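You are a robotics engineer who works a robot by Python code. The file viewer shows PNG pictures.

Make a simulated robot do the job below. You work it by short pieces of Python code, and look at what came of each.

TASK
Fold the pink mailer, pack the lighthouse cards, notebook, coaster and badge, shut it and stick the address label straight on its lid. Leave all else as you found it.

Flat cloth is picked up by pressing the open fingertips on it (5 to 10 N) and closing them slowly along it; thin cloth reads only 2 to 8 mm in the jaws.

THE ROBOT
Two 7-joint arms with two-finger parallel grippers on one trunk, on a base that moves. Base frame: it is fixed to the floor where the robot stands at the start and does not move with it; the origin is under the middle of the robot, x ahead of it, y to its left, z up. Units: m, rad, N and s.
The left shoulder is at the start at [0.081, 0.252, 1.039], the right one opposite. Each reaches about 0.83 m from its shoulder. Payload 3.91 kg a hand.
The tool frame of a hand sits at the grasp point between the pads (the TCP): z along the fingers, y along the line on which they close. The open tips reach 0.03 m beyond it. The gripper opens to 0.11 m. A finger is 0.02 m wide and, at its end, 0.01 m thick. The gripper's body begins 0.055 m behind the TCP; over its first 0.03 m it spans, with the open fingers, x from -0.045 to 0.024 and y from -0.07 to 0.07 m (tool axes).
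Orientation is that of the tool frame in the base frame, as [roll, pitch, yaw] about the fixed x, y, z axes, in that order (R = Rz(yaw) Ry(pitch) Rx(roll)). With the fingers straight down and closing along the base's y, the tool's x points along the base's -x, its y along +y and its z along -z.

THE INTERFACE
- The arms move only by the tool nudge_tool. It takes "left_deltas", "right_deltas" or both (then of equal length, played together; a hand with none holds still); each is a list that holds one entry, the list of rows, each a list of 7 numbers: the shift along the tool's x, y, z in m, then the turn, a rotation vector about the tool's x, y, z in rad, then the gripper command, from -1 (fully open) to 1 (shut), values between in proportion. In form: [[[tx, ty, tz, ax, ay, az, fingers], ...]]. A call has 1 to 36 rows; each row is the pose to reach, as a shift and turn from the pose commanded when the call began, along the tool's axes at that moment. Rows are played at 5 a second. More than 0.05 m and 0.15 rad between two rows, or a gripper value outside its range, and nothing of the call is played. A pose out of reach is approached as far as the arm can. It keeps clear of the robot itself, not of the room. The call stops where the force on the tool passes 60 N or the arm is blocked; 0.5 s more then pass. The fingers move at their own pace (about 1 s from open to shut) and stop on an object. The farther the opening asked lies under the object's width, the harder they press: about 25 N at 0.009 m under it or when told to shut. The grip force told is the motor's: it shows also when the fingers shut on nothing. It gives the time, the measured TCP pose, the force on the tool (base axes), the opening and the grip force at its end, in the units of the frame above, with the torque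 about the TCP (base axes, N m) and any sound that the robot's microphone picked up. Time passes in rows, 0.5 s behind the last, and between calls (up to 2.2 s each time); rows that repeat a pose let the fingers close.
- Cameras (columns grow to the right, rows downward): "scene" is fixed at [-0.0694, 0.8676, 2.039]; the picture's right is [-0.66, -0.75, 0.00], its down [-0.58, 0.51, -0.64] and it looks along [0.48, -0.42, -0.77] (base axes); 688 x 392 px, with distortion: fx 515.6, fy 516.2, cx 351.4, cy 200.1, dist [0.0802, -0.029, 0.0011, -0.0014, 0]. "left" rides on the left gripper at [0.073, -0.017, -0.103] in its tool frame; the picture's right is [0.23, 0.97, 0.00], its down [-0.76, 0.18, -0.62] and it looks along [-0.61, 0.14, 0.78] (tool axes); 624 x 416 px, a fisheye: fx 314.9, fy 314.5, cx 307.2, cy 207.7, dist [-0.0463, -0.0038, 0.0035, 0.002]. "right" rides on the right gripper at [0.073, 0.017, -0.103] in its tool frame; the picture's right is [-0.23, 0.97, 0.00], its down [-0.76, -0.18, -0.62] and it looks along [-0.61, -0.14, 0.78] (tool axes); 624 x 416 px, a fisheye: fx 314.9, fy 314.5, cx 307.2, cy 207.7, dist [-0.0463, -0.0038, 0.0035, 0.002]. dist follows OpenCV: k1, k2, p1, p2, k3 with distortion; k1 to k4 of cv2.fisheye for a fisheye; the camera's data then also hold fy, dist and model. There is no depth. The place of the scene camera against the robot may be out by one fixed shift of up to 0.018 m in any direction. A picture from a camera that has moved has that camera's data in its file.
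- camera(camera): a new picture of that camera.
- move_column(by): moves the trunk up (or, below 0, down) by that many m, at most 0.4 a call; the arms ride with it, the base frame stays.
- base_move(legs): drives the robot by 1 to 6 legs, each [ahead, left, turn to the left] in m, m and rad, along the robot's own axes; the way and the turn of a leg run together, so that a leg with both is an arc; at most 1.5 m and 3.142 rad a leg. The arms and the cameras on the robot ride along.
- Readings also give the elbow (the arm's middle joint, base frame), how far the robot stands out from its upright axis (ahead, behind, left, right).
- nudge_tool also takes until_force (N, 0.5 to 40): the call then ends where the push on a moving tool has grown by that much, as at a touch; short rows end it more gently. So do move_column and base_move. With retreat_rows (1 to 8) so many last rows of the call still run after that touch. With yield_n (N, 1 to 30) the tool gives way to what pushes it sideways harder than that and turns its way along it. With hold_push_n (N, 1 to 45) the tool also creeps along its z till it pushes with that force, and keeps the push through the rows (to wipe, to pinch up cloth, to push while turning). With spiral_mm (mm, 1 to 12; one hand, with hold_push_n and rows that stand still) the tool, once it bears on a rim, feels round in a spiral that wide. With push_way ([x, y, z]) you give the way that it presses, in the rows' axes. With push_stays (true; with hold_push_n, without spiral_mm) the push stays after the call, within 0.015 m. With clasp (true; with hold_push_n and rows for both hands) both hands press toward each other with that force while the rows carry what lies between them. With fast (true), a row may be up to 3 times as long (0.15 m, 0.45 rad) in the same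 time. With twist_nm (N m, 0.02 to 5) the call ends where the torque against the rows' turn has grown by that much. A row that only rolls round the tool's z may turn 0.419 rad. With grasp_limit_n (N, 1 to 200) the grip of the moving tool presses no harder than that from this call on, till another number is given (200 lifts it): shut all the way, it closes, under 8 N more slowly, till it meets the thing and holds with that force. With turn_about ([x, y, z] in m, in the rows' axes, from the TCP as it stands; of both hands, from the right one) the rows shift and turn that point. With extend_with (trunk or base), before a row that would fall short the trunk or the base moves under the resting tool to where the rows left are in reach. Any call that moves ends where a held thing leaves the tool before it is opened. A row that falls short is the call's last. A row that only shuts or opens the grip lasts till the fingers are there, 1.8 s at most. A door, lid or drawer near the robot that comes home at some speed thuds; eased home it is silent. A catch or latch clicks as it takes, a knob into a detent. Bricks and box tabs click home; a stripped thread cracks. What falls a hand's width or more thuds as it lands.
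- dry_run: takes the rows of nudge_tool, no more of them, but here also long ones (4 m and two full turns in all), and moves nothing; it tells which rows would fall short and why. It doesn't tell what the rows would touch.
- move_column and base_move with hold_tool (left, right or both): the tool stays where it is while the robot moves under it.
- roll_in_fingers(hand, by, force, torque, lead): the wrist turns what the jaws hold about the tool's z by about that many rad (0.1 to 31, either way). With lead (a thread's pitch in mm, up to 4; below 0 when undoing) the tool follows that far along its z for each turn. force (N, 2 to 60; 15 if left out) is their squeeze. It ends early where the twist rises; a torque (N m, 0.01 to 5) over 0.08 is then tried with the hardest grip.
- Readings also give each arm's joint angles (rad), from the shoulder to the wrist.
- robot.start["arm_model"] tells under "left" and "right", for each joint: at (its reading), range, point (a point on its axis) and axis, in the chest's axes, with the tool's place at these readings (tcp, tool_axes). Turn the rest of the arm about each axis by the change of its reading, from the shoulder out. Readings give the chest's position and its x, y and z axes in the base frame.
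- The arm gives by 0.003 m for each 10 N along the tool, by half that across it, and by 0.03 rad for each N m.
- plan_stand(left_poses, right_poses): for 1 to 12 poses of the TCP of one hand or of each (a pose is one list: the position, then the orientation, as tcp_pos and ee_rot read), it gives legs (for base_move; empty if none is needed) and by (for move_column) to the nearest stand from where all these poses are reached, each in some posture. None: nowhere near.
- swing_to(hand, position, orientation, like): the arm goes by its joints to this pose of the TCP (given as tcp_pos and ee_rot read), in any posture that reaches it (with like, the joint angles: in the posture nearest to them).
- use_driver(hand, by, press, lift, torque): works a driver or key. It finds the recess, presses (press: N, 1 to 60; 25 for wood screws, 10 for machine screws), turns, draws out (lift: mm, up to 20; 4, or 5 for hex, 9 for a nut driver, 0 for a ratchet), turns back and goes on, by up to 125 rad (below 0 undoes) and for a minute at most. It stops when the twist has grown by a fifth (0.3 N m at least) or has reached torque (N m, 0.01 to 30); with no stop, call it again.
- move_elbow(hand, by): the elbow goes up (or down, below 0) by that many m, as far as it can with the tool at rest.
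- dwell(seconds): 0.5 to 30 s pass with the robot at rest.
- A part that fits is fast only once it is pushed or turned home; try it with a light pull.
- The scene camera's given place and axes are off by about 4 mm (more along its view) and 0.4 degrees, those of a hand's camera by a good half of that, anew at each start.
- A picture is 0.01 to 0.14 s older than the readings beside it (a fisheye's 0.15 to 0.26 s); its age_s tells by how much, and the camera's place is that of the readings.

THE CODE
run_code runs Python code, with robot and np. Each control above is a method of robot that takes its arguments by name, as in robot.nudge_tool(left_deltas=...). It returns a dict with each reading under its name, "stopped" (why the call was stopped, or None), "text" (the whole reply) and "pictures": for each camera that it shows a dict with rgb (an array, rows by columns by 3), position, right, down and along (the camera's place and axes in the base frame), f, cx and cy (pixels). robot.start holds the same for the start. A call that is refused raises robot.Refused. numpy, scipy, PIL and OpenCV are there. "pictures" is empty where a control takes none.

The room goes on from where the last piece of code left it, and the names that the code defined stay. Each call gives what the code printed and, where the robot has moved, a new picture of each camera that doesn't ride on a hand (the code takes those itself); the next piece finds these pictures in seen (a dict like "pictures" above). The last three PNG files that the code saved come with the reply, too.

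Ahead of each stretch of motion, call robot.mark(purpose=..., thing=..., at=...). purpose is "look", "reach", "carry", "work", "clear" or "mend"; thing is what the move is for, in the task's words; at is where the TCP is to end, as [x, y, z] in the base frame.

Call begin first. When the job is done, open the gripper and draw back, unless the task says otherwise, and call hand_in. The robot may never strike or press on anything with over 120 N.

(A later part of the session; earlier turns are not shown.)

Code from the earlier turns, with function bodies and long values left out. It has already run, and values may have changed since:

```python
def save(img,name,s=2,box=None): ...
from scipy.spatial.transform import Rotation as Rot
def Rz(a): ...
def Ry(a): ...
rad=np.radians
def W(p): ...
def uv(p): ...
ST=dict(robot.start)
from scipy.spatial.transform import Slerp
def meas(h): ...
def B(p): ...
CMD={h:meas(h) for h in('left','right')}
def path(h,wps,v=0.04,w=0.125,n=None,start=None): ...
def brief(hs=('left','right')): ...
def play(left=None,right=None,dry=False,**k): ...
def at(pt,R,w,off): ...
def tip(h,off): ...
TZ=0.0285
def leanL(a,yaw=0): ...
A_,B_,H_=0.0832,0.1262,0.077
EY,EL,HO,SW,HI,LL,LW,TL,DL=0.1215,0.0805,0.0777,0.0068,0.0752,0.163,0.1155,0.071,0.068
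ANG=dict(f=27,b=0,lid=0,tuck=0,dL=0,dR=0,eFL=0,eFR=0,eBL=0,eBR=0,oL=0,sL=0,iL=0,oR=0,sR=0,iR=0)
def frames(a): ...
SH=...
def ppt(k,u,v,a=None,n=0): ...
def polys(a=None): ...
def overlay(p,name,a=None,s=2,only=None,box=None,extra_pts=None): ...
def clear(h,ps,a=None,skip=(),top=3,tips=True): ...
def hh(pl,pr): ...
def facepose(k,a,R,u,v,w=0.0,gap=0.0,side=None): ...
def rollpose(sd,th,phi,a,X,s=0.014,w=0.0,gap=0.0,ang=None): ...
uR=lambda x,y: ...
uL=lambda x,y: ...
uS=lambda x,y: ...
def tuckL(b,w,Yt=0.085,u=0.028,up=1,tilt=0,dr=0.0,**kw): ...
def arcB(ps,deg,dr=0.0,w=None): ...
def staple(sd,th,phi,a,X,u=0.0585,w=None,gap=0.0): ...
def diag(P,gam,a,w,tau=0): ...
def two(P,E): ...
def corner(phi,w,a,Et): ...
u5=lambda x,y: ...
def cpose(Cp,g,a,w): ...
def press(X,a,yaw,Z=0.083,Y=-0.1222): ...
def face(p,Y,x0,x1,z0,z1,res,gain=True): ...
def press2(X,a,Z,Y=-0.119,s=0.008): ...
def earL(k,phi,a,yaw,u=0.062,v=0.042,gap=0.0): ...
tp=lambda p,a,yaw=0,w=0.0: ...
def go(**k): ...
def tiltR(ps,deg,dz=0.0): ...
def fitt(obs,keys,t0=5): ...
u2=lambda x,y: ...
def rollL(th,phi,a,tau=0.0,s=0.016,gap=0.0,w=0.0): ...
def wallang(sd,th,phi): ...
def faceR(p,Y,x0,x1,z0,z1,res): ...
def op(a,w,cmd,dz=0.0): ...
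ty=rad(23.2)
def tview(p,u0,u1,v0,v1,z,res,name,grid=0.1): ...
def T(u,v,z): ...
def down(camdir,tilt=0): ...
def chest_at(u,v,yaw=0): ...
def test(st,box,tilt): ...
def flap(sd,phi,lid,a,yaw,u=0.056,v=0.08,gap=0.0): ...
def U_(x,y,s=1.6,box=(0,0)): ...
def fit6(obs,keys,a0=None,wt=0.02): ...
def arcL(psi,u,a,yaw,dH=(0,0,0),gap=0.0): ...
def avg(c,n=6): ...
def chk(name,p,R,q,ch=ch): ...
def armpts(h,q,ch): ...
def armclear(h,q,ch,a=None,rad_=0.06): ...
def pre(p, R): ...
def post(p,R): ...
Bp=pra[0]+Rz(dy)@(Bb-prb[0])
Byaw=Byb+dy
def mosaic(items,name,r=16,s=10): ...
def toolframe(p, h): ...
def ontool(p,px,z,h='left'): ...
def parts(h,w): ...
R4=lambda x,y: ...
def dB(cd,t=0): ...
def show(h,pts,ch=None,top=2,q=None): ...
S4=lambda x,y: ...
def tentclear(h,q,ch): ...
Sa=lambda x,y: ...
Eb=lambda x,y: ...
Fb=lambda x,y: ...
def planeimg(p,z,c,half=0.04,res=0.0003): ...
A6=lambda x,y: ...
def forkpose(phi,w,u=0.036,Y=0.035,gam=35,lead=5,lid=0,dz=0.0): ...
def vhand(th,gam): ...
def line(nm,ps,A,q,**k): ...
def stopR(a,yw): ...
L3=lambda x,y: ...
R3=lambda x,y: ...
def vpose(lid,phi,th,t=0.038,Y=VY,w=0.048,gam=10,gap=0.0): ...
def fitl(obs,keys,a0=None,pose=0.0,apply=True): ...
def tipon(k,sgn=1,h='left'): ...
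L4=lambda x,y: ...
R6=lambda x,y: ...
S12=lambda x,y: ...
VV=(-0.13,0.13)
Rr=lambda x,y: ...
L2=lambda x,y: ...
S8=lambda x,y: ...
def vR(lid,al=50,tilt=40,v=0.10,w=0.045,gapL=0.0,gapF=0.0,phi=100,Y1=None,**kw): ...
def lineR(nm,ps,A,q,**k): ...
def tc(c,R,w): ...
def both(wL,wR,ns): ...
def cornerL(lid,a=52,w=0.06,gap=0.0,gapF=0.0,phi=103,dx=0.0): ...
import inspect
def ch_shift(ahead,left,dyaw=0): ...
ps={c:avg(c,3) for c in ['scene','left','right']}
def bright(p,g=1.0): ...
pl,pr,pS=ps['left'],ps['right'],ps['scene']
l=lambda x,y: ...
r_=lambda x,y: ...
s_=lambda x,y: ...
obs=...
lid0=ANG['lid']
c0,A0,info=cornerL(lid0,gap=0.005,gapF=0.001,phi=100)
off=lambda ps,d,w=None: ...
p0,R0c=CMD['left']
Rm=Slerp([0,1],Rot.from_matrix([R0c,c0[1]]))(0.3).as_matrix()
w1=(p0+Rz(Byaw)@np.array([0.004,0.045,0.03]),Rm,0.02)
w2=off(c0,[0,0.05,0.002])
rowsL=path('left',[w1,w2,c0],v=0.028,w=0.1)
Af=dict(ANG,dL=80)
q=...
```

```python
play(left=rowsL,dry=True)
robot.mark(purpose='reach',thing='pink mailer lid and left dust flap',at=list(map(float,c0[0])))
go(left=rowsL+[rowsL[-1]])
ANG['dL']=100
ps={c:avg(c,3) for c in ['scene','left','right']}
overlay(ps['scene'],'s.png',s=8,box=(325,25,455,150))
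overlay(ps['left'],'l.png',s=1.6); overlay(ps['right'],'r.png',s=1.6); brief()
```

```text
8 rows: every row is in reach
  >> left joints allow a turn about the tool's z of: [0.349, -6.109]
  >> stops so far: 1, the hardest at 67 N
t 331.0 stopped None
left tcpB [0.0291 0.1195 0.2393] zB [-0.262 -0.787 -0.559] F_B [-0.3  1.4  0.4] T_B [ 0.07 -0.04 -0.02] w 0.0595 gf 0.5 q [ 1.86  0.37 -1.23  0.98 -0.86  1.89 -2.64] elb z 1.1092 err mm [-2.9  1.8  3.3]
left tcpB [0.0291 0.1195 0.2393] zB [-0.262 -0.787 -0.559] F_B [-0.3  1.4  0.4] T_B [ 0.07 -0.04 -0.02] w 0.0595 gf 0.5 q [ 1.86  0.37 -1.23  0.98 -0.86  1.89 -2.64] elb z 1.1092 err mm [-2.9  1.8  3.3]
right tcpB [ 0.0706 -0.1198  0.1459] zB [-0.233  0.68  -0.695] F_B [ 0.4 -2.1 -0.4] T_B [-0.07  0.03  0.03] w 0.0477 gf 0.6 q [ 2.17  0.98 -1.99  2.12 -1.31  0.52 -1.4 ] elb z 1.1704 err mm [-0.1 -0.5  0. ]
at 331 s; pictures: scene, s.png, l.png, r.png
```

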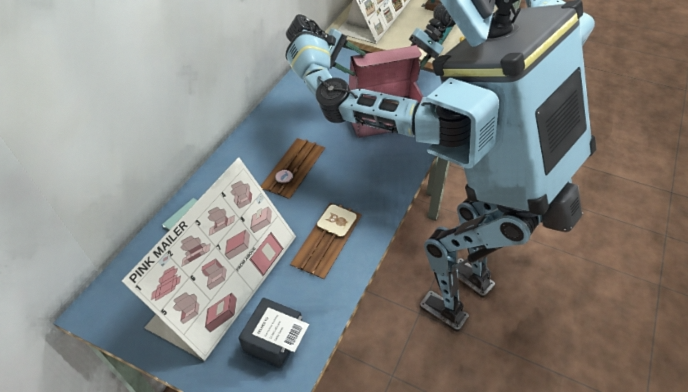

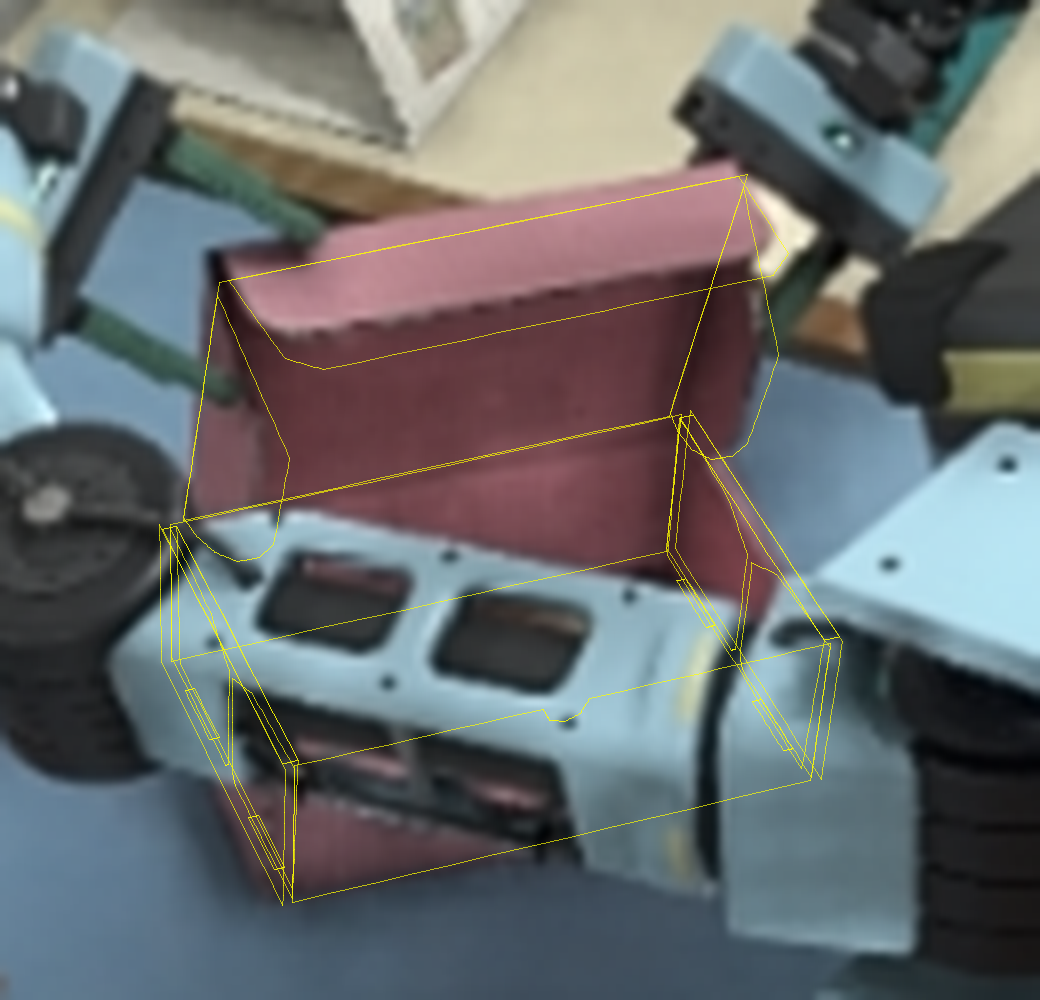

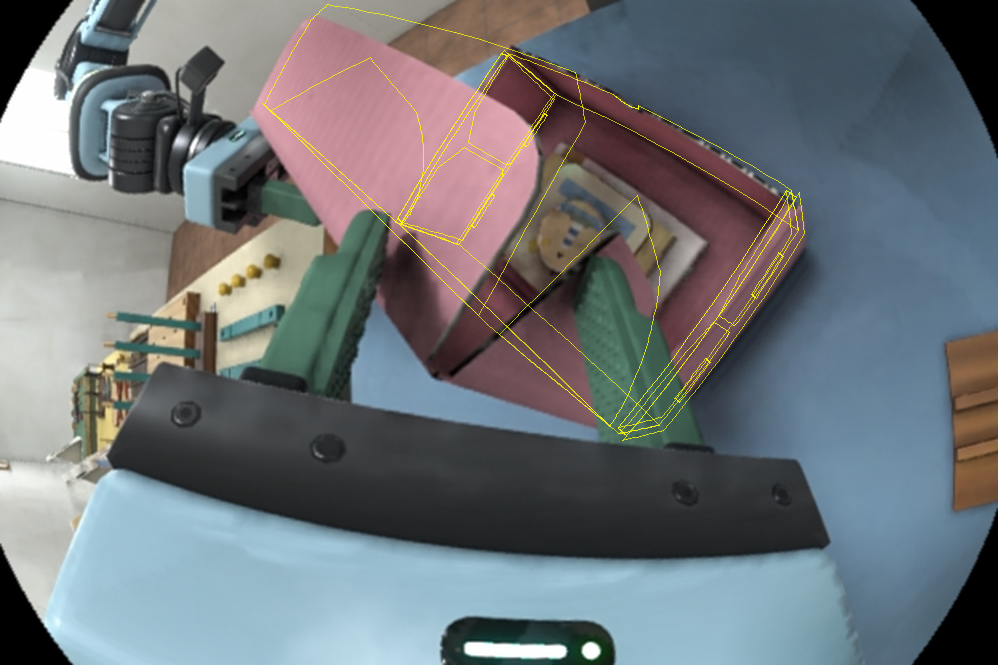

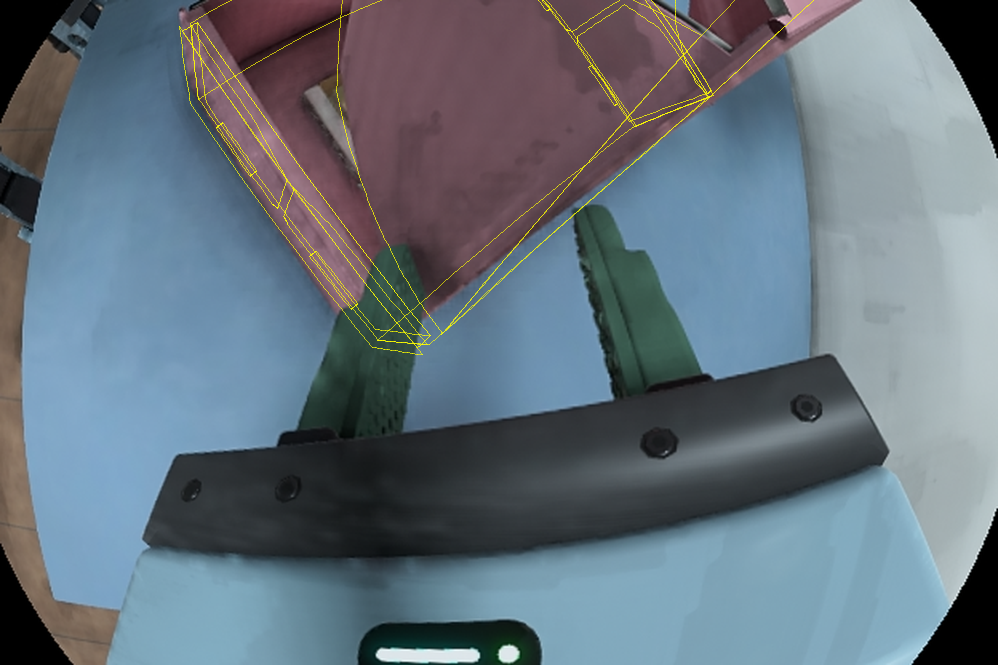

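```python
save(bright(ps['left'],0.7),'l.png',s=3,box=(130,0,530,300))
save(bright(ps['right'],0.8),'r.png',s=2.5,box=(60,0,560,300))
```

```text
at 331 s; pictures: l.png, r.png
```

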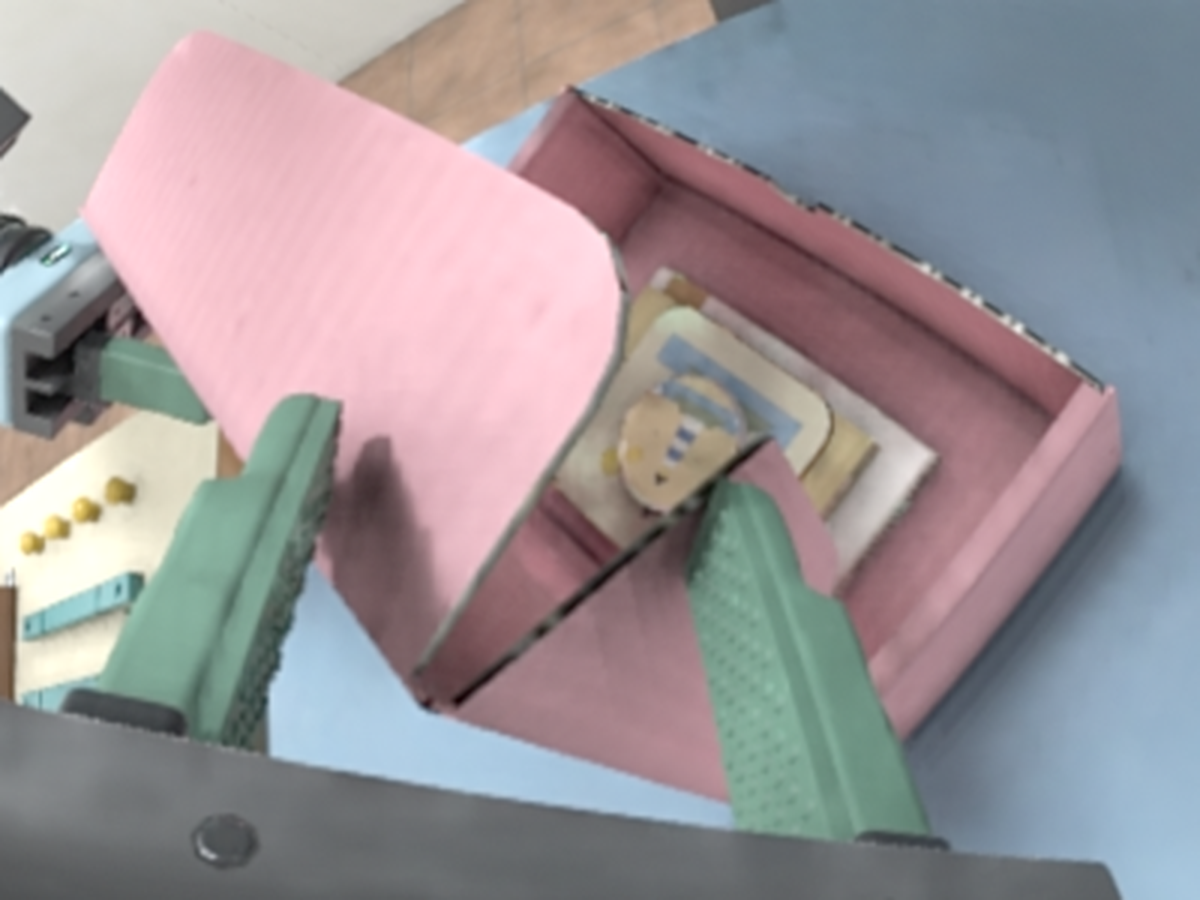

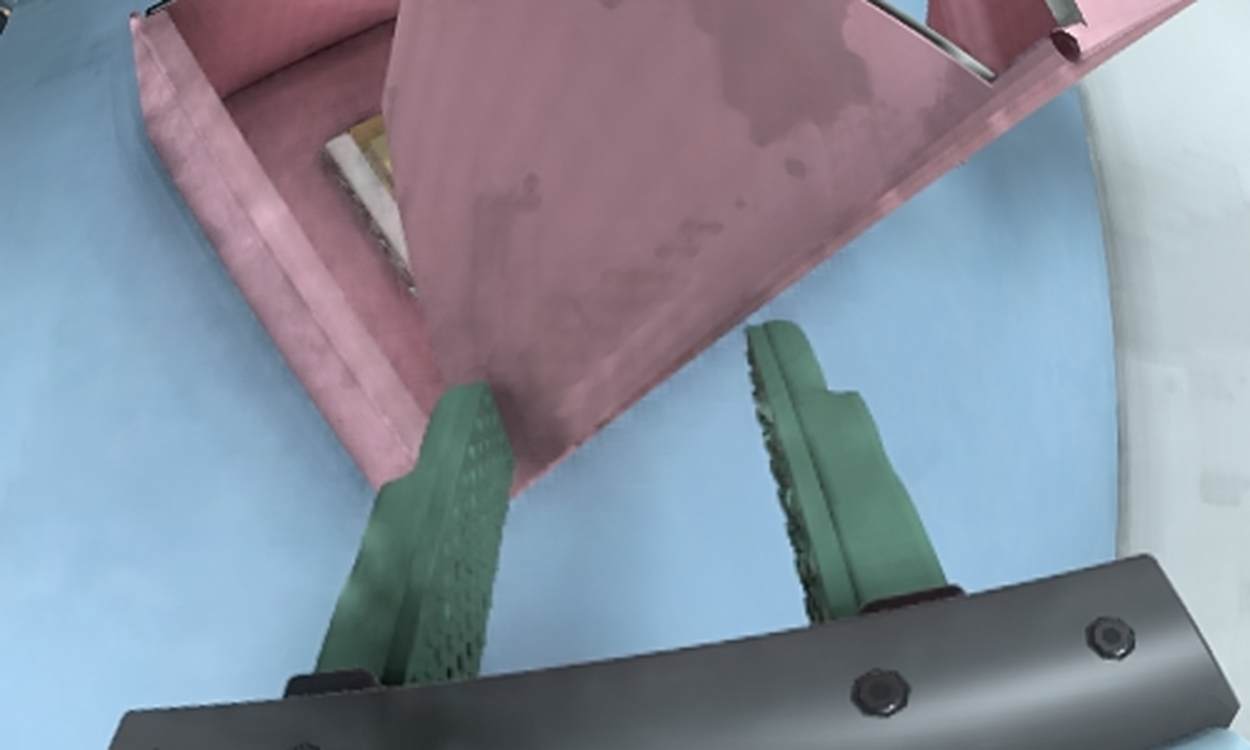

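```python
pl,pr,pS=ps['left'],ps['right'],ps['scene']
l=lambda x,y:U_(x,y,3,(130,0)); r_=lambda x,y:U_(x,y,2.5,(60,0)); s_=lambda x,y:U_(x,y,8,(325,25))
obs=[(pl,l(1112,390),'oL',HO,-A_,-0.001),(pl,l(1122,465),'oL',0,-A_,-0.001),(pl,l(1000,632),'oL',0,(-A_,A_),-0.001),(pl,l(568,88),'oR',HO,-A_,-0.001),
(pl,l(720,155),'f',H_,(-.12,.12)),(pl,l(1000,318),'f',H_,(-.12,.12)),(pl,l(662,177),'iR',0.0752,-0.080),
(pl,l(428,706),'lid',LL,LW),(pl,l(600,762),'lid',(0,LL),LW,-0.001),(pl,l(240,455),'lid',LL,(-LW,LW),-0.0015),(pl,l(140,305),'lid',LL,(-LW,LW),-0.0015),
(pl,l(768,437),'dL',DL,0.132),(pl,l(456,703),'dL',0,0.155),(pl,l(460,147),'tuck',TL,(-.1,.1)),(pl,l(340,85),'tuck',TL,(-.1,.1)),
(pr,r_(135,15),'oR',HO,-A_,-0.001),(pr,r_(250,310),'oR',0,(-A_,A_),-0.001),(pr,r_(370,480),'oR',0,(-A_,A_),-0.001),(pr,r_(1068,48),'lid',LL,-LW),(pr,r_(392,50),'dR',DL,(0.07,0.135)),(pr,r_(993,80),'dR',0,0.155),
(pS,s_(210,253),'lid',LL,LW),(pS,s_(735,160),'lid',LL,-LW)]
a=fitl(obs,['lid','dL','dR','tuck'],pose=0.01,apply=False)
a=fitl(obs,['lid','dL','dR','tuck','b'],pose=0.01,apply=False)
fit6(obs[:0],[]) if False else None
```

```text
pose [-0.5   0.23 -3.71] {'lid': 12.9, 'dL': 95.8, 'dR': 94.7, 'tuck': 84.7} res [ 0.2  2.1 -0.4  0.9 -1.2  1.5 -1.5  0.5  0.1  2.4 -0.9  0.3 -2.3  1.1  1.7  2.1  0.6 -1.   0.5  2.2  0.  -0.   0.1 -0.3  0.2 -2.1  1.  -4.9 -0.   0.4  6.
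  0.2 -0.8  1.9  0. ]
pose [-0.29  0.17 -3.72] {'lid': 12.2, 'dL': 95.6, 'dR': 94.9, 'tuck': 84.9, 'b': 90.5} res [ 0.1  2.2 -0.5  1.1 -1.2  1.4 -1.3  0.3 -0.1  2.3 -0.8  0.1 -2.4  0.8  1.6  2.   0.8 -1.2  0.3  2.1  0.  -0.   0.2 -0.1  0.2 -2.2  1.3 -5.1  0.   0.6  5.8
  0.2 -0.8  1.9  0. ]
at 331 s; pictures: none, as the robot has not moved
```

```python
a=fitl(obs,['lid','dL','dR','tuck'],pose=0.01)
print(uv(Bp),np.degrees(Byaw-ty)); brief()
def cornerL(lid,a=52,w=0.06,gap=0.0,gapF=0.0,phi=103,dx=0.0,ry=None):
    A=dict(ANG,lid=lid,dL=phi); F=frames(A); beta=180-A['b']-lid
    R=Ry(rad(min(max(beta-45,0)*0.9,23) if ry is None else ry))@leanL(a); ridge=ppt('lid',LL,0,A)+[dx,0,0.002+gap]
    o2,e2,s2,n2=F['dL']; E2=ridge+w*R[:,1]      # middle of the lower finger's inner tip edge, at Y=0
    Y1=(-(0.00125+gapF+0.0095*abs(n2@R[:,0]))-(E2-o2)@n2)/n2[1]
    c=E2+[0,Y1,0]-o2
    return at(ridge+[0,Y1,0],R,w,[0,-w/2,TZ]),A,(round(Y1,4),round(c@e2,3),round(c@s2,3))
def folR(lid,gapL=0.007,phi=98):
    k=[13,23,30,38,47,52]; f=lambda y:float(np.interp(lid,k,y))
    return vR(lid,f([56,55,52,50,48,47]),f([40,36,35,33,28,25]),f([.067,.071,.078,.088,.094,.098]),w=0.0475,gapL=gapL,phi=phi)[:2]
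qL=np.array(ST['left_joint angles']); qR=np.array(ST['right_joint angles'])
for lid in(13,18,23,30,38,47):
    p_,A,info=cornerL(lid,phi=98); qL=line('L%d'%lid,p_,A,qL); print('     ',info)
    p_,A=folR(lid); qR=lineR('R%d'%lid,p_,A,qR)
overlay(ps['left'],'l.png',s=1.6); overlay(ps['right'],'r.png',s=1.6);overlay(ps['scene'],'s.png',s=8,box=(325,25,455,150))
print('upper tip edge',tip('left',[0,-0.03,TZ]),'ridge',ppt('lid',LL,0.075))
```

```text
pose [-0.5   0.23 -3.71] {'lid': 12.9, 'dL': 95.8, 'dR': 94.7, 'tuck': 84.7} res [ 0.2  2.1 -0.4  0.9 -1.2  1.5 -1.5  0.5  0.1  2.4 -0.9  0.3 -2.3  1.1  1.7  2.1  0.6 -1.   0.5  2.2  0.  -0.   0.1 -0.3  0.2 -2.1  1.  -4.9 -0.   0.4  6.
  0.2 -0.8  1.9  0. ]
[ 0.2292 -0.506 ] -49.24518711432811
left tcpB [0.0218 0.121  0.2393] zB [-0.21  -0.802 -0.559] F_B [-0.3  1.4  0.4] T_B [ 0.07 -0.03 -0.02] w 0.0595 gf 0.5 q [ 1.86  0.37 -1.23  0.98 -0.86  1.89 -2.64] elb z 1.1092 err mm [-3.   1.6  3.3]
right tcpB [ 0.0787 -0.1152  0.1459] zB [-0.276  0.664 -0.695] F_B [ 0.6 -2.1 -0.4] T_B [-0.07  0.02  0.03] w 0.0477 gf 0.6 q [ 2.17  0.98 -1.99  2.12 -1.31  0.52 -1.4 ] elb z 1.1704 err mm [-0.1 -0.5  0. ]
L13 [0.044 0.118 0.234] tip+/dL 0 tip-/tuck 1 tip-/lid 1 forearm/tuck 110 [ 1.89  0.25 -1.25  0.79 -0.9   1.96 -2.78] 
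      (np.float64(0.0771), np.float64(0.027), np.float64(0.127))
R13 [ 0.068 -0.122  0.163] tip-/dR 1 tip+/lid 7 fin-/dR 11 fin+/lid 16 forearm/lid 100 [ 2.31  0.97 -2.08  2.18 -1.3   0.53 -0.68] 
L18 [0.03  0.117 0.23 ] tip-/lid 1 tip+/dL 1 tip-/tuck 1 forearm/lid 114 [ 1.86  0.31 -1.24  0.9  -0.89  1.93 -2.74] 
      (np.float64(0.0766), np.float64(0.03), np.float64(0.129))
R18 [ 0.061 -0.122  0.163] tip-/dR 1 tip+/lid 7 fin-/dR 12 fin+/lid 16 forearm/lid 103 [ 2.34  0.96 -2.12  2.22 -1.44  0.48 -0.59] 
L23 [0.017 0.117 0.225] tip-/lid 1 tip+/dL 1 tip-/tuck 1 forearm/lid 118 [ 1.83  0.39 -1.23  1.04 -0.89  1.86 -2.74] 
      (np.float64(0.0764), np.float64(0.031), np.float64(0.13))
R23 [ 0.054 -0.122  0.162] tip-/dR 1 tip+/lid 7 fin-/dR 12 fin+/lid 16 forearm/lid 106 [ 2.37  0.95 -2.16  2.27 -1.61  0.45 -0.47] 
L30 [0.    0.117 0.216] tip-/lid 1 tip+/dL 1 tip-/tuck 1 forearm/lid 123 [ 1.78  0.49 -1.2   1.21 -0.91  1.76 -2.78] 
      (np.float64(0.0764), np.float64(0.032), np.float64(0.13))
R30 [ 0.042 -0.121  0.164] tip-/dR 1 tip+/lid 8 fin-/dR 12 fin+/lid 17 forearm/lid 109 [ 2.4   0.91 -2.17  2.32 -1.79  0.49 -0.35] 
L38 [-0.018  0.117  0.203] tip-/lid 1 tip+/dL 1 tip-/tuck 1 forearm/lid 127 [ 1.72  0.59 -1.17  1.38 -0.94  1.66 -2.85] 
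      (np.float64(0.0763), np.float64(0.032), np.float64(0.131))
R38 [ 0.026 -0.12   0.166] tip-/dR 1 tip+/lid 7 fin-/dR 11 fin+/lid 18 forearm/lid 114 [ 2.41  0.88 -2.15  2.39 -2.02  0.57 -0.19] 
L47 [-0.036  0.117  0.186] tip+/dL 1 tip-/lid 1 tip-/tuck 1 forearm/lid 129 [ 1.65  0.68 -1.14  1.51 -0.97  1.56 -2.92] 
      (np.float64(0.0761), np.float64(0.033), np.float64(0.132))
R47 [ 0.012 -0.119  0.16 ] tip-/dR 1 tip+/lid 8 fin-/dR 11 tip-/lid 17 forearm/lid 121 [ 2.36  0.85 -2.13  2.44 -2.2   0.62 -0.13] 
upper tip edge [0.0268 0.0803 0.2448] ridge [0.0469 0.075  0.2379]
at 331 s; pictures: l.png, r.png, s.png
```

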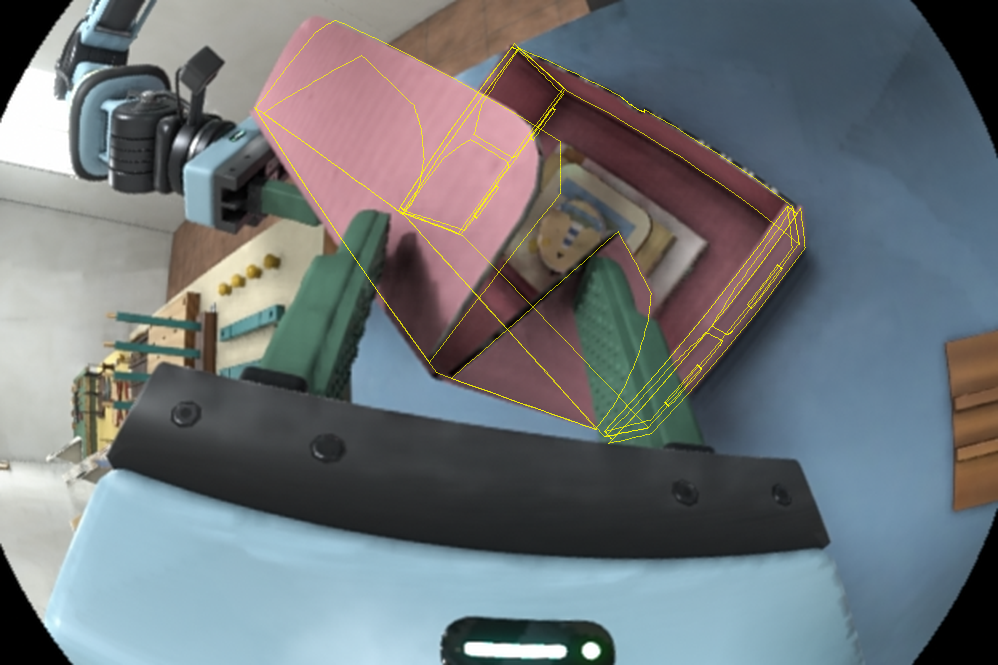

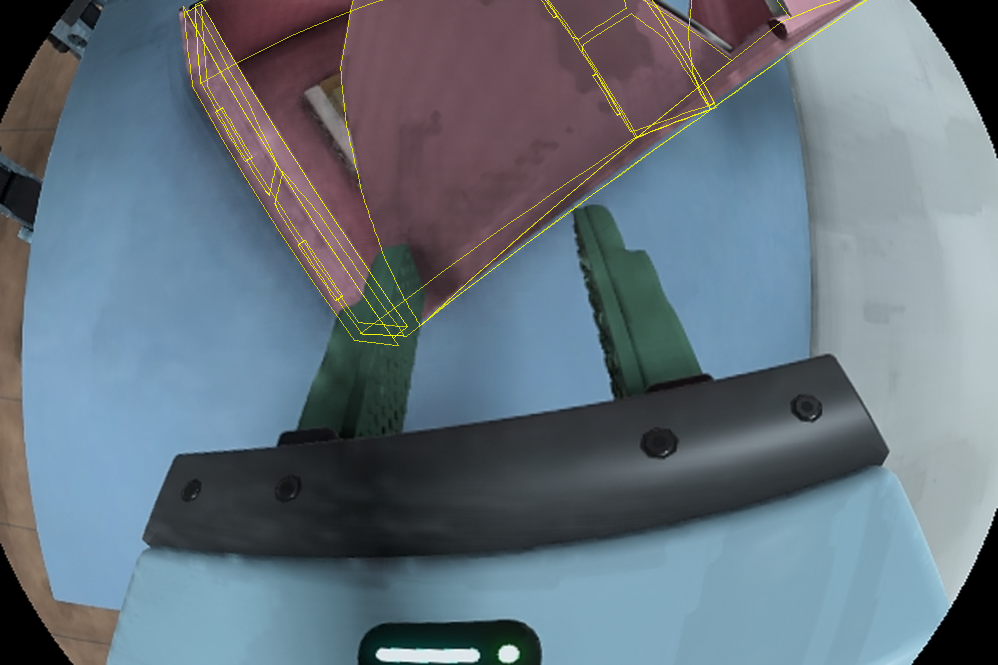

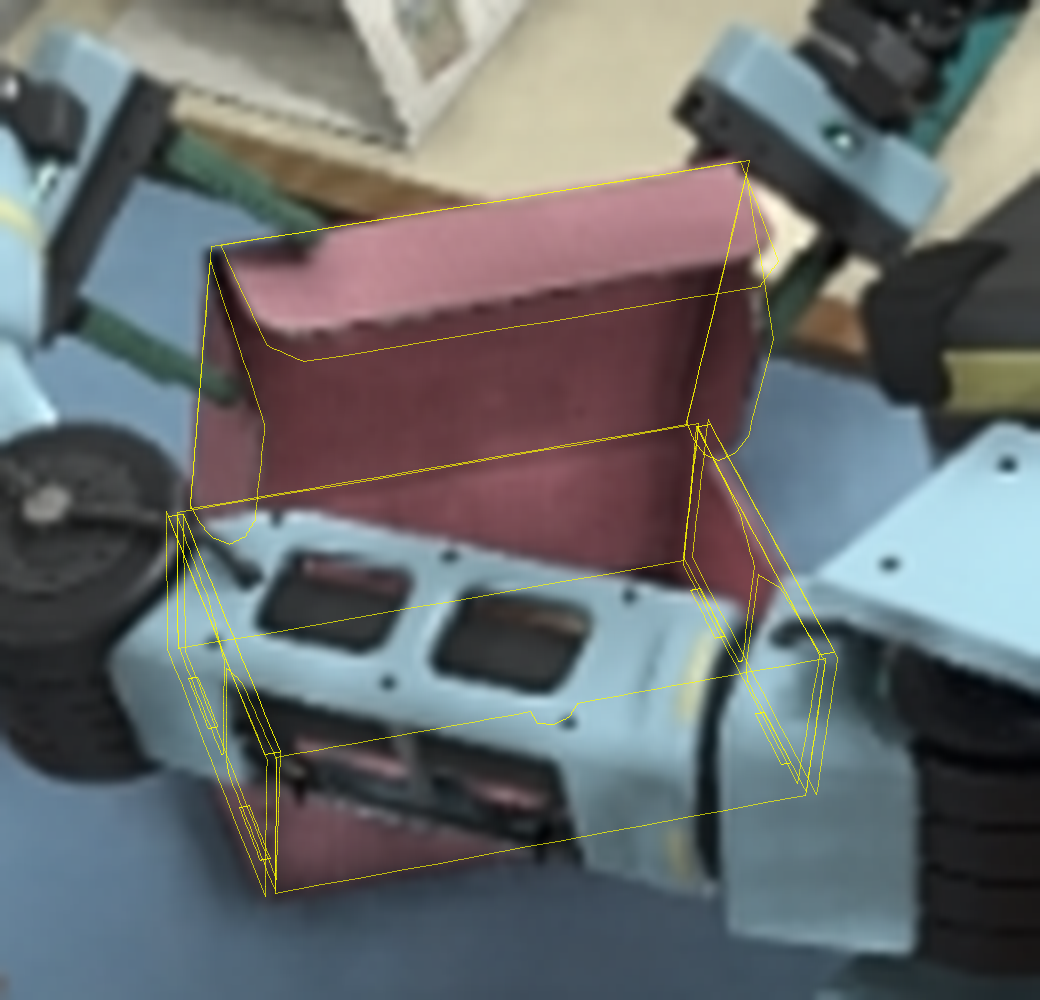

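```python
ANG['tuck']=71
RRb=Rz(-Byaw)@CMD['right'][1]
def folR2(lid,v,gapL=0.006,phi=97,R=None,w=0.0475):
    R=RRb if R is None else R
    A=dict(ANG,lid=lid,dR=phi); F=frames(A); o,e,s,n=F['lid']; o2,e2,s2,n2=F['dR']
    sup=lambda m:0.0095*abs(m@R[:,0])+0.0045*abs(m@R[:,1])+0.00125
    d=(w+0.009)*R[:,1]   # f1 - f2
    M_=np.array([e,n,n2]); b=np.array([o@e+v,o@n-sup(n)-gapL-d@n,o2@n2-sup(n2)]); P2=np.linalg.solve(M_,b)
    return at(P2,R,w,[0,-(w/2+0.0045),TZ]),A,P2.round(3),round((P2-o2)@e2,3)
print(tip('right',[0,-0.0283,TZ]),clear('right',(*CMD['right'],0.0475)))
qR=np.array(ST['right_joint angles'])
VR={13:.050,18:.053,23:.058,30:.067,38:.080,47:.092}
for lid,v in VR.items():
    p_,A,P2,u=folR2(lid,v,gapL=0.003 if lid==13 else 0.006); qR=lineR('R%d'%lid,p_,A,qR); print('     ',P2,u)
```

```text
[ 0.0615 -0.1173  0.1097] tip-/dR -1 tip+/lid 2 tip-/lid 2
R13 [ 0.078 -0.117  0.161] tip-/dR 1 tip-/lid 2 tip+/lid 4 fin+/lid 12 forearm/lid 102 [ 2.2   0.99 -1.97  2.14 -1.29  0.54 -1.38] 
      [ 0.06  -0.119  0.125] 0.011
R18 [ 0.073 -0.117  0.162] tip-/dR 1 tip-/lid 2 tip+/lid 7 fin-/lid 12 forearm/lid 109 [ 2.21  0.99 -1.98  2.16 -1.31  0.54 -1.36] 
      [ 0.056 -0.119  0.126] 0.011
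R23 [ 0.065 -0.117  0.163] tip-/dR 0 tip-/lid 4 tip+/lid 6 fin-/lid 12 forearm/lid 114 [ 2.22  0.99 -1.99  2.18 -1.35  0.52 -1.31] 
      [ 0.048 -0.119  0.127] 0.014
R30 [ 0.052 -0.116  0.164] tip-/dR 0 tip-/lid 6 tip+/lid 7 fin-/dR 12 forearm/lid 120 [ 2.24  0.98 -2.01  2.22 -1.41  0.5  -1.22] 
      [ 0.035 -0.118  0.128] 0.017
R38 [ 0.035 -0.116  0.165] tip-/dR 1 tip+/lid 7 tip-/lid 9 fin-/dR 12 forearm/lid 127 [ 2.26  0.96 -2.04  2.27 -1.51  0.48 -1.1 ] 
      [ 0.018 -0.118  0.129] 0.02
R47 [ 0.017 -0.116  0.161] tip-/dR 1 tip+/lid 7 tip-/lid 11 fin-/dR 12 forearm/lid 134 [ 2.27  0.94 -2.06  2.32 -1.65  0.46 -0.95] 
      [-0.    -0.118  0.124] 0.023
at 331 s; pictures: none, as the robot has not moved
```

```python
def Rmix(Ra,Rb,f): return Slerp([0,1],Rot.from_matrix([Ra,Rb]))(f).as_matrix()
def RofR(lid,f): return Rmix(RRb,Rz(-Byaw)@folR(lid)[0][1],f)
def rowR(lid,f=0.65,v=None,gapL=0.006,phi=98):
    v=v or float(np.interp(lid,[13,18,23,30,38,47,52],[.052,.055,.060,.068,.079,.091,.097]))
    return folR2(lid,v,gapL=gapL,phi=phi,R=RofR(lid,f))
rl=[];rr=[]
cL=cornerL(13,phi=97,gap=0.0045,dx=0.002)[0]
rl=path('left',[cL],n=4)
for i,(f,v) in enumerate(((.16,.040),(.33,.045),(.5,.049),(.65,.052))): rr.append(rowR(13,f,v,gapL=0.003+0.0007*i,phi=96)[0])
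lids=[13.5,15.5,18,21,24,27,29,30]
for lid in lids:
    rl.append(cornerL(lid,phi=98,gap=0.0 if lid>14 else 0.001,dx=0.002)[0]); rr.append(rowR(lid)[0])
qL=np.array(ST['left_joint angles']); qR=np.array(ST['right_joint angles'])
for lid,a,b in zip([13]*4+lids,rl,rr):
    A=dict(ANG,lid=lid,dL=97,dR=97); qL=line('L',a,A,qL); qR=lineR('   R',b,A,qR)
for lid in(13,23,30,38,47): print(rowR(lid)[2:])
play(left=rl,right=rr,dry=True)
```

```text
L [0.03  0.119 0.237] tip-/tuck -0 tip-/lid 2 tip+/dL 3 forearm/tuck 113 [ 1.87  0.33 -1.24  0.93 -0.87  1.9  -2.68] 
   R [ 0.078 -0.117  0.149] tip-/dR 1 tip+/lid 4 tip-/lid 6 fin+/lid 12 forearm/lid 99 [ 2.19  0.98 -2.    2.13 -1.31  0.52 -1.28] 
L [0.035 0.119 0.237] tip-/tuck 1 tip-/lid 1 tip+/dL 2 forearm/tuck 110 [ 1.88  0.3  -1.24  0.88 -0.88  1.92 -2.71] 
   R [ 0.076 -0.118  0.152] tip-/dR 1 tip+/lid 4 tip-/lid 10 fin-/dR 12 forearm/lid 98 [ 2.22  0.98 -2.02  2.14 -1.32  0.52 -1.15] 
L [0.041 0.119 0.238] tip+/dL 1 tip-/tuck 3 tip-/lid 3 forearm/tuck 107 [ 1.89  0.27 -1.25  0.82 -0.89  1.95 -2.75] 
   R [ 0.074 -0.119  0.153] tip-/dR 1 tip+/lid 5 fin-/dR 13 fin+/lid 13 forearm/lid 98 [ 2.24  0.98 -2.04  2.15 -1.32  0.52 -1.03] 
L [0.046 0.119 0.239] tip+/dL 1 tip-/tuck 6 tip-/lid 6 forearm/tuck 103 [ 1.9   0.24 -1.25  0.76 -0.9   1.97 -2.79] 
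   R [ 0.072 -0.12   0.154] tip-/dR 2 tip+/lid 6 fin-/dR 12 fin+/lid 14 forearm/lid 98 [ 2.25  0.97 -2.05  2.16 -1.32  0.52 -0.92] 
L [0.045 0.118 0.235] tip+/dL 1 tip-/tuck 3 tip-/lid 3 forearm/tuck 103 [ 1.89  0.24 -1.25  0.78 -0.9   1.96 -2.78] 
   R [ 0.073 -0.119  0.154] tip-/dR 1 tip+/lid 6 fin-/dR 11 fin+/lid 15 forearm/lid 98 [ 2.26  0.97 -2.05  2.16 -1.32  0.51 -0.92] 
L [0.039 0.118 0.232] tip+/dL -0 tip-/tuck 2 tip-/lid 2 forearm/tuck 105 [ 1.88  0.27 -1.25  0.83 -0.89  1.95 -2.77] 
   R [ 0.07  -0.119  0.154] tip-/dR 1 tip+/lid 6 fin-/dR 12 fin+/lid 15 forearm/lid 100 [ 2.27  0.97 -2.06  2.17 -1.36  0.5  -0.89] 
L [0.032 0.118 0.23 ] tip+/dL 1 tip-/lid 2 tip-/tuck 2 forearm/tuck 109 [ 1.87  0.3  -1.25  0.89 -0.89  1.93 -2.75] 
   R [ 0.067 -0.119  0.154] tip-/dR 1 tip+/lid 6 fin-/dR 12 fin+/lid 15 forearm/lid 102 [ 2.28  0.97 -2.08  2.19 -1.41  0.48 -0.86] 
L [0.025 0.118 0.228] tip+/dL 1 tip-/lid 2 tip-/tuck 2 forearm/tuck 114 [ 1.85  0.35 -1.24  0.97 -0.89  1.9  -2.74] 
   R [ 0.062 -0.12   0.155] tip-/dR 1 tip+/lid 6 fin-/dR 12 fin+/lid 15 forearm/lid 105 [ 2.29  0.97 -2.09  2.22 -1.48  0.47 -0.81] 
L [0.017 0.118 0.224] tip+/dL 1 tip-/lid 2 tip-/tuck 2 forearm/lid 119 [ 1.83  0.4  -1.23  1.05 -0.89  1.85 -2.75] 
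   R [ 0.058 -0.119  0.156] tip-/dR 1 tip+/lid 6 fin-/dR 12 fin+/lid 16 forearm/lid 107 [ 2.31  0.96 -2.11  2.24 -1.55  0.46 -0.76] 
L [0.009 0.118 0.22 ] tip+/dL 1 tip-/lid 2 tip-/tuck 2 forearm/lid 121 [ 1.81  0.44 -1.21  1.13 -0.9   1.81 -2.77] 
   R [ 0.053 -0.119  0.158] tip-/dR 1 tip+/lid 6 fin-/dR 12 fin+/lid 16 forearm/lid 109 [ 2.32  0.95 -2.11  2.26 -1.62  0.47 -0.71] 
L [0.005 0.118 0.218] tip+/dL 1 tip-/lid 2 tip-/tuck 2 forearm/lid 123 [ 1.79  0.47 -1.21  1.18 -0.91  1.78 -2.78] 
   R [ 0.05  -0.119  0.158] tip-/dR 1 tip+/lid 6 fin-/dR 11 tip-/lid 16 forearm/lid 110 [ 2.33  0.94 -2.12  2.27 -1.66  0.47 -0.67] 
L [0.002 0.118 0.216] tip+/dL 1 tip-/lid 1 tip-/tuck 2 forearm/lid 123 [ 1.79  0.48 -1.2   1.2  -0.91  1.76 -2.79] 
   R [ 0.048 -0.119  0.159] tip-/dR 1 tip+/lid 7 fin-/dR 11 tip-/lid 16 forearm/lid 111 [ 2.33  0.94 -2.12  2.28 -1.68  0.48 -0.66] 
(array([ 0.046, -0.12 ,  0.124]), np.float64(0.025))
(array([ 0.035, -0.119,  0.124]), np.float64(0.026))
(array([ 0.026, -0.119,  0.125]), np.float64(0.026))
(array([ 0.014, -0.119,  0.125]), np.float64(0.026))
(array([-0.002, -0.119,  0.121]), np.float64(0.026))
12 rows: every row is in reach
at 331 s; pictures: scene
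```

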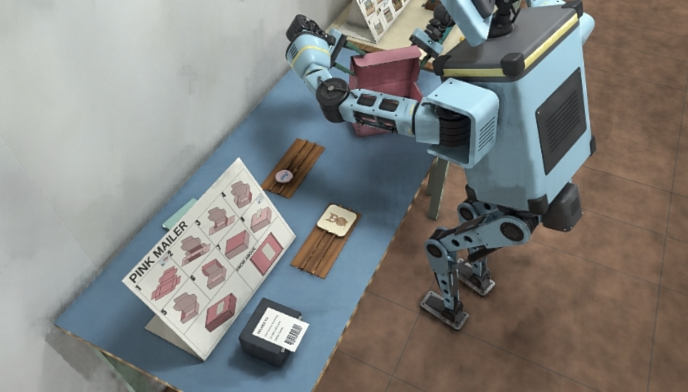

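```python
r=robot.camera(camera='left'); print(r['text'][:900])
print(B(CMD['left'][0]))
```

```text
taken
[0.0247 0.1194 0.236 ]
at 331 s; pictures: none, as the robot has not moved
```

```python
def toolfromcam(h):
    p=robot.camera(camera=h)['pictures'][h]; p0=robot.start['pictures'][h]
    t0=np.array(robot.start[h+'_tcp_pos']); R0_=Rot.from_euler('xyz',robot.start[h+'_ee_rot']).as_matrix()
    C0=np.c_[p0['right'],p0['down'],p0['along']]; C=np.c_[p['right'],p['down'],p['along']]
    Rt=C@np.linalg.inv(C0)@R0_; return np.array(p['position'])-Rt@(R0_.T@(np.array(p0['position'])-t0)),Rt
for h in('left','right'):
    t,Rt=toolfromcam(h); print(h,B(t),'meas',B(meas(h)[0]),'cmd',B(CMD[h][0]),np.degrees(Rot.from_matrix(CMD[h][1].T@Rt).as_rotvec()).round(2))
```

```text
left [0.0232 0.1192 0.2409] meas [0.0218 0.121  0.2393] cmd [0.0247 0.1194 0.236 ] [ 0.07 -0.    0.11]
right [ 0.0786 -0.1158  0.1471] meas [ 0.0787 -0.1152  0.1459] cmd [ 0.0788 -0.1147  0.1459] [ 0.29  0.19 -0.1 ]
at 331 s; pictures: none, as the robot has not moved
```

```python
CMD['left']=(W([0.0228,0.1195,0.2395]),CMD['left'][1])
cL=cornerL(13,phi=97,gap=0.004,dx=0.002)[0]
rl=path('left',[off(cL,[0,0,0.0005])],n=4)
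for lid in lids: rl.append(cornerL(lid,phi=98,gap=-0.001 if lid>14 else 0.0,dx=0.002)[0])
robot.mark(purpose='work',thing='pink mailer lid',at=list(map(float,rl[-1][0])))
go(left=rl+[rl[-1]],right=rr+[rr[-1]])
ANG.update(lid=30,dL=98,dR=98)
ps={c:avg(c,3) for c in ['scene','left','right']}
overlay(ps['scene'],'s.png',s=8,box=(325,25,455,150))
overlay(ps['left'],'l.png',s=1.6); overlay(ps['right'],'r.png',s=1.6)
```

```text
>> left joints allow a turn about the tool's z of: [0.175, -6.283]
  >> right joints allow a turn about the tool's z of: [3.665, -2.443]
  >> stops so far: 1, the hardest at 67 N
t 334.3 stopped None
left tcpB [0.0029 0.1171 0.2123] zB [-0.139 -0.793 -0.593] F_B [0.6 0.4 1.3] T_B [-0.07 -0.02  0.03] w 0.0602 gf 2.1 q [ 1.76  0.48 -1.19  1.19 -0.92  1.77 -2.79] elb z 1.088 err mm [ 0.7 -0.3 -2.9]
right tcpB [ 0.0462 -0.1191  0.1579] zB [-0.201  0.655 -0.728] F_B [-0.3 -0.5 -0.4] T_B [-0.01 -0.02  0.01] w 0.0478 gf 0.1 q [ 2.3   0.94 -2.1   2.27 -1.67  0.48 -0.68] elb z 1.2002 err mm [-1.8 -0.4 -0.7]
at 334 s; pictures: scene, s.png, l.png, r.png
```

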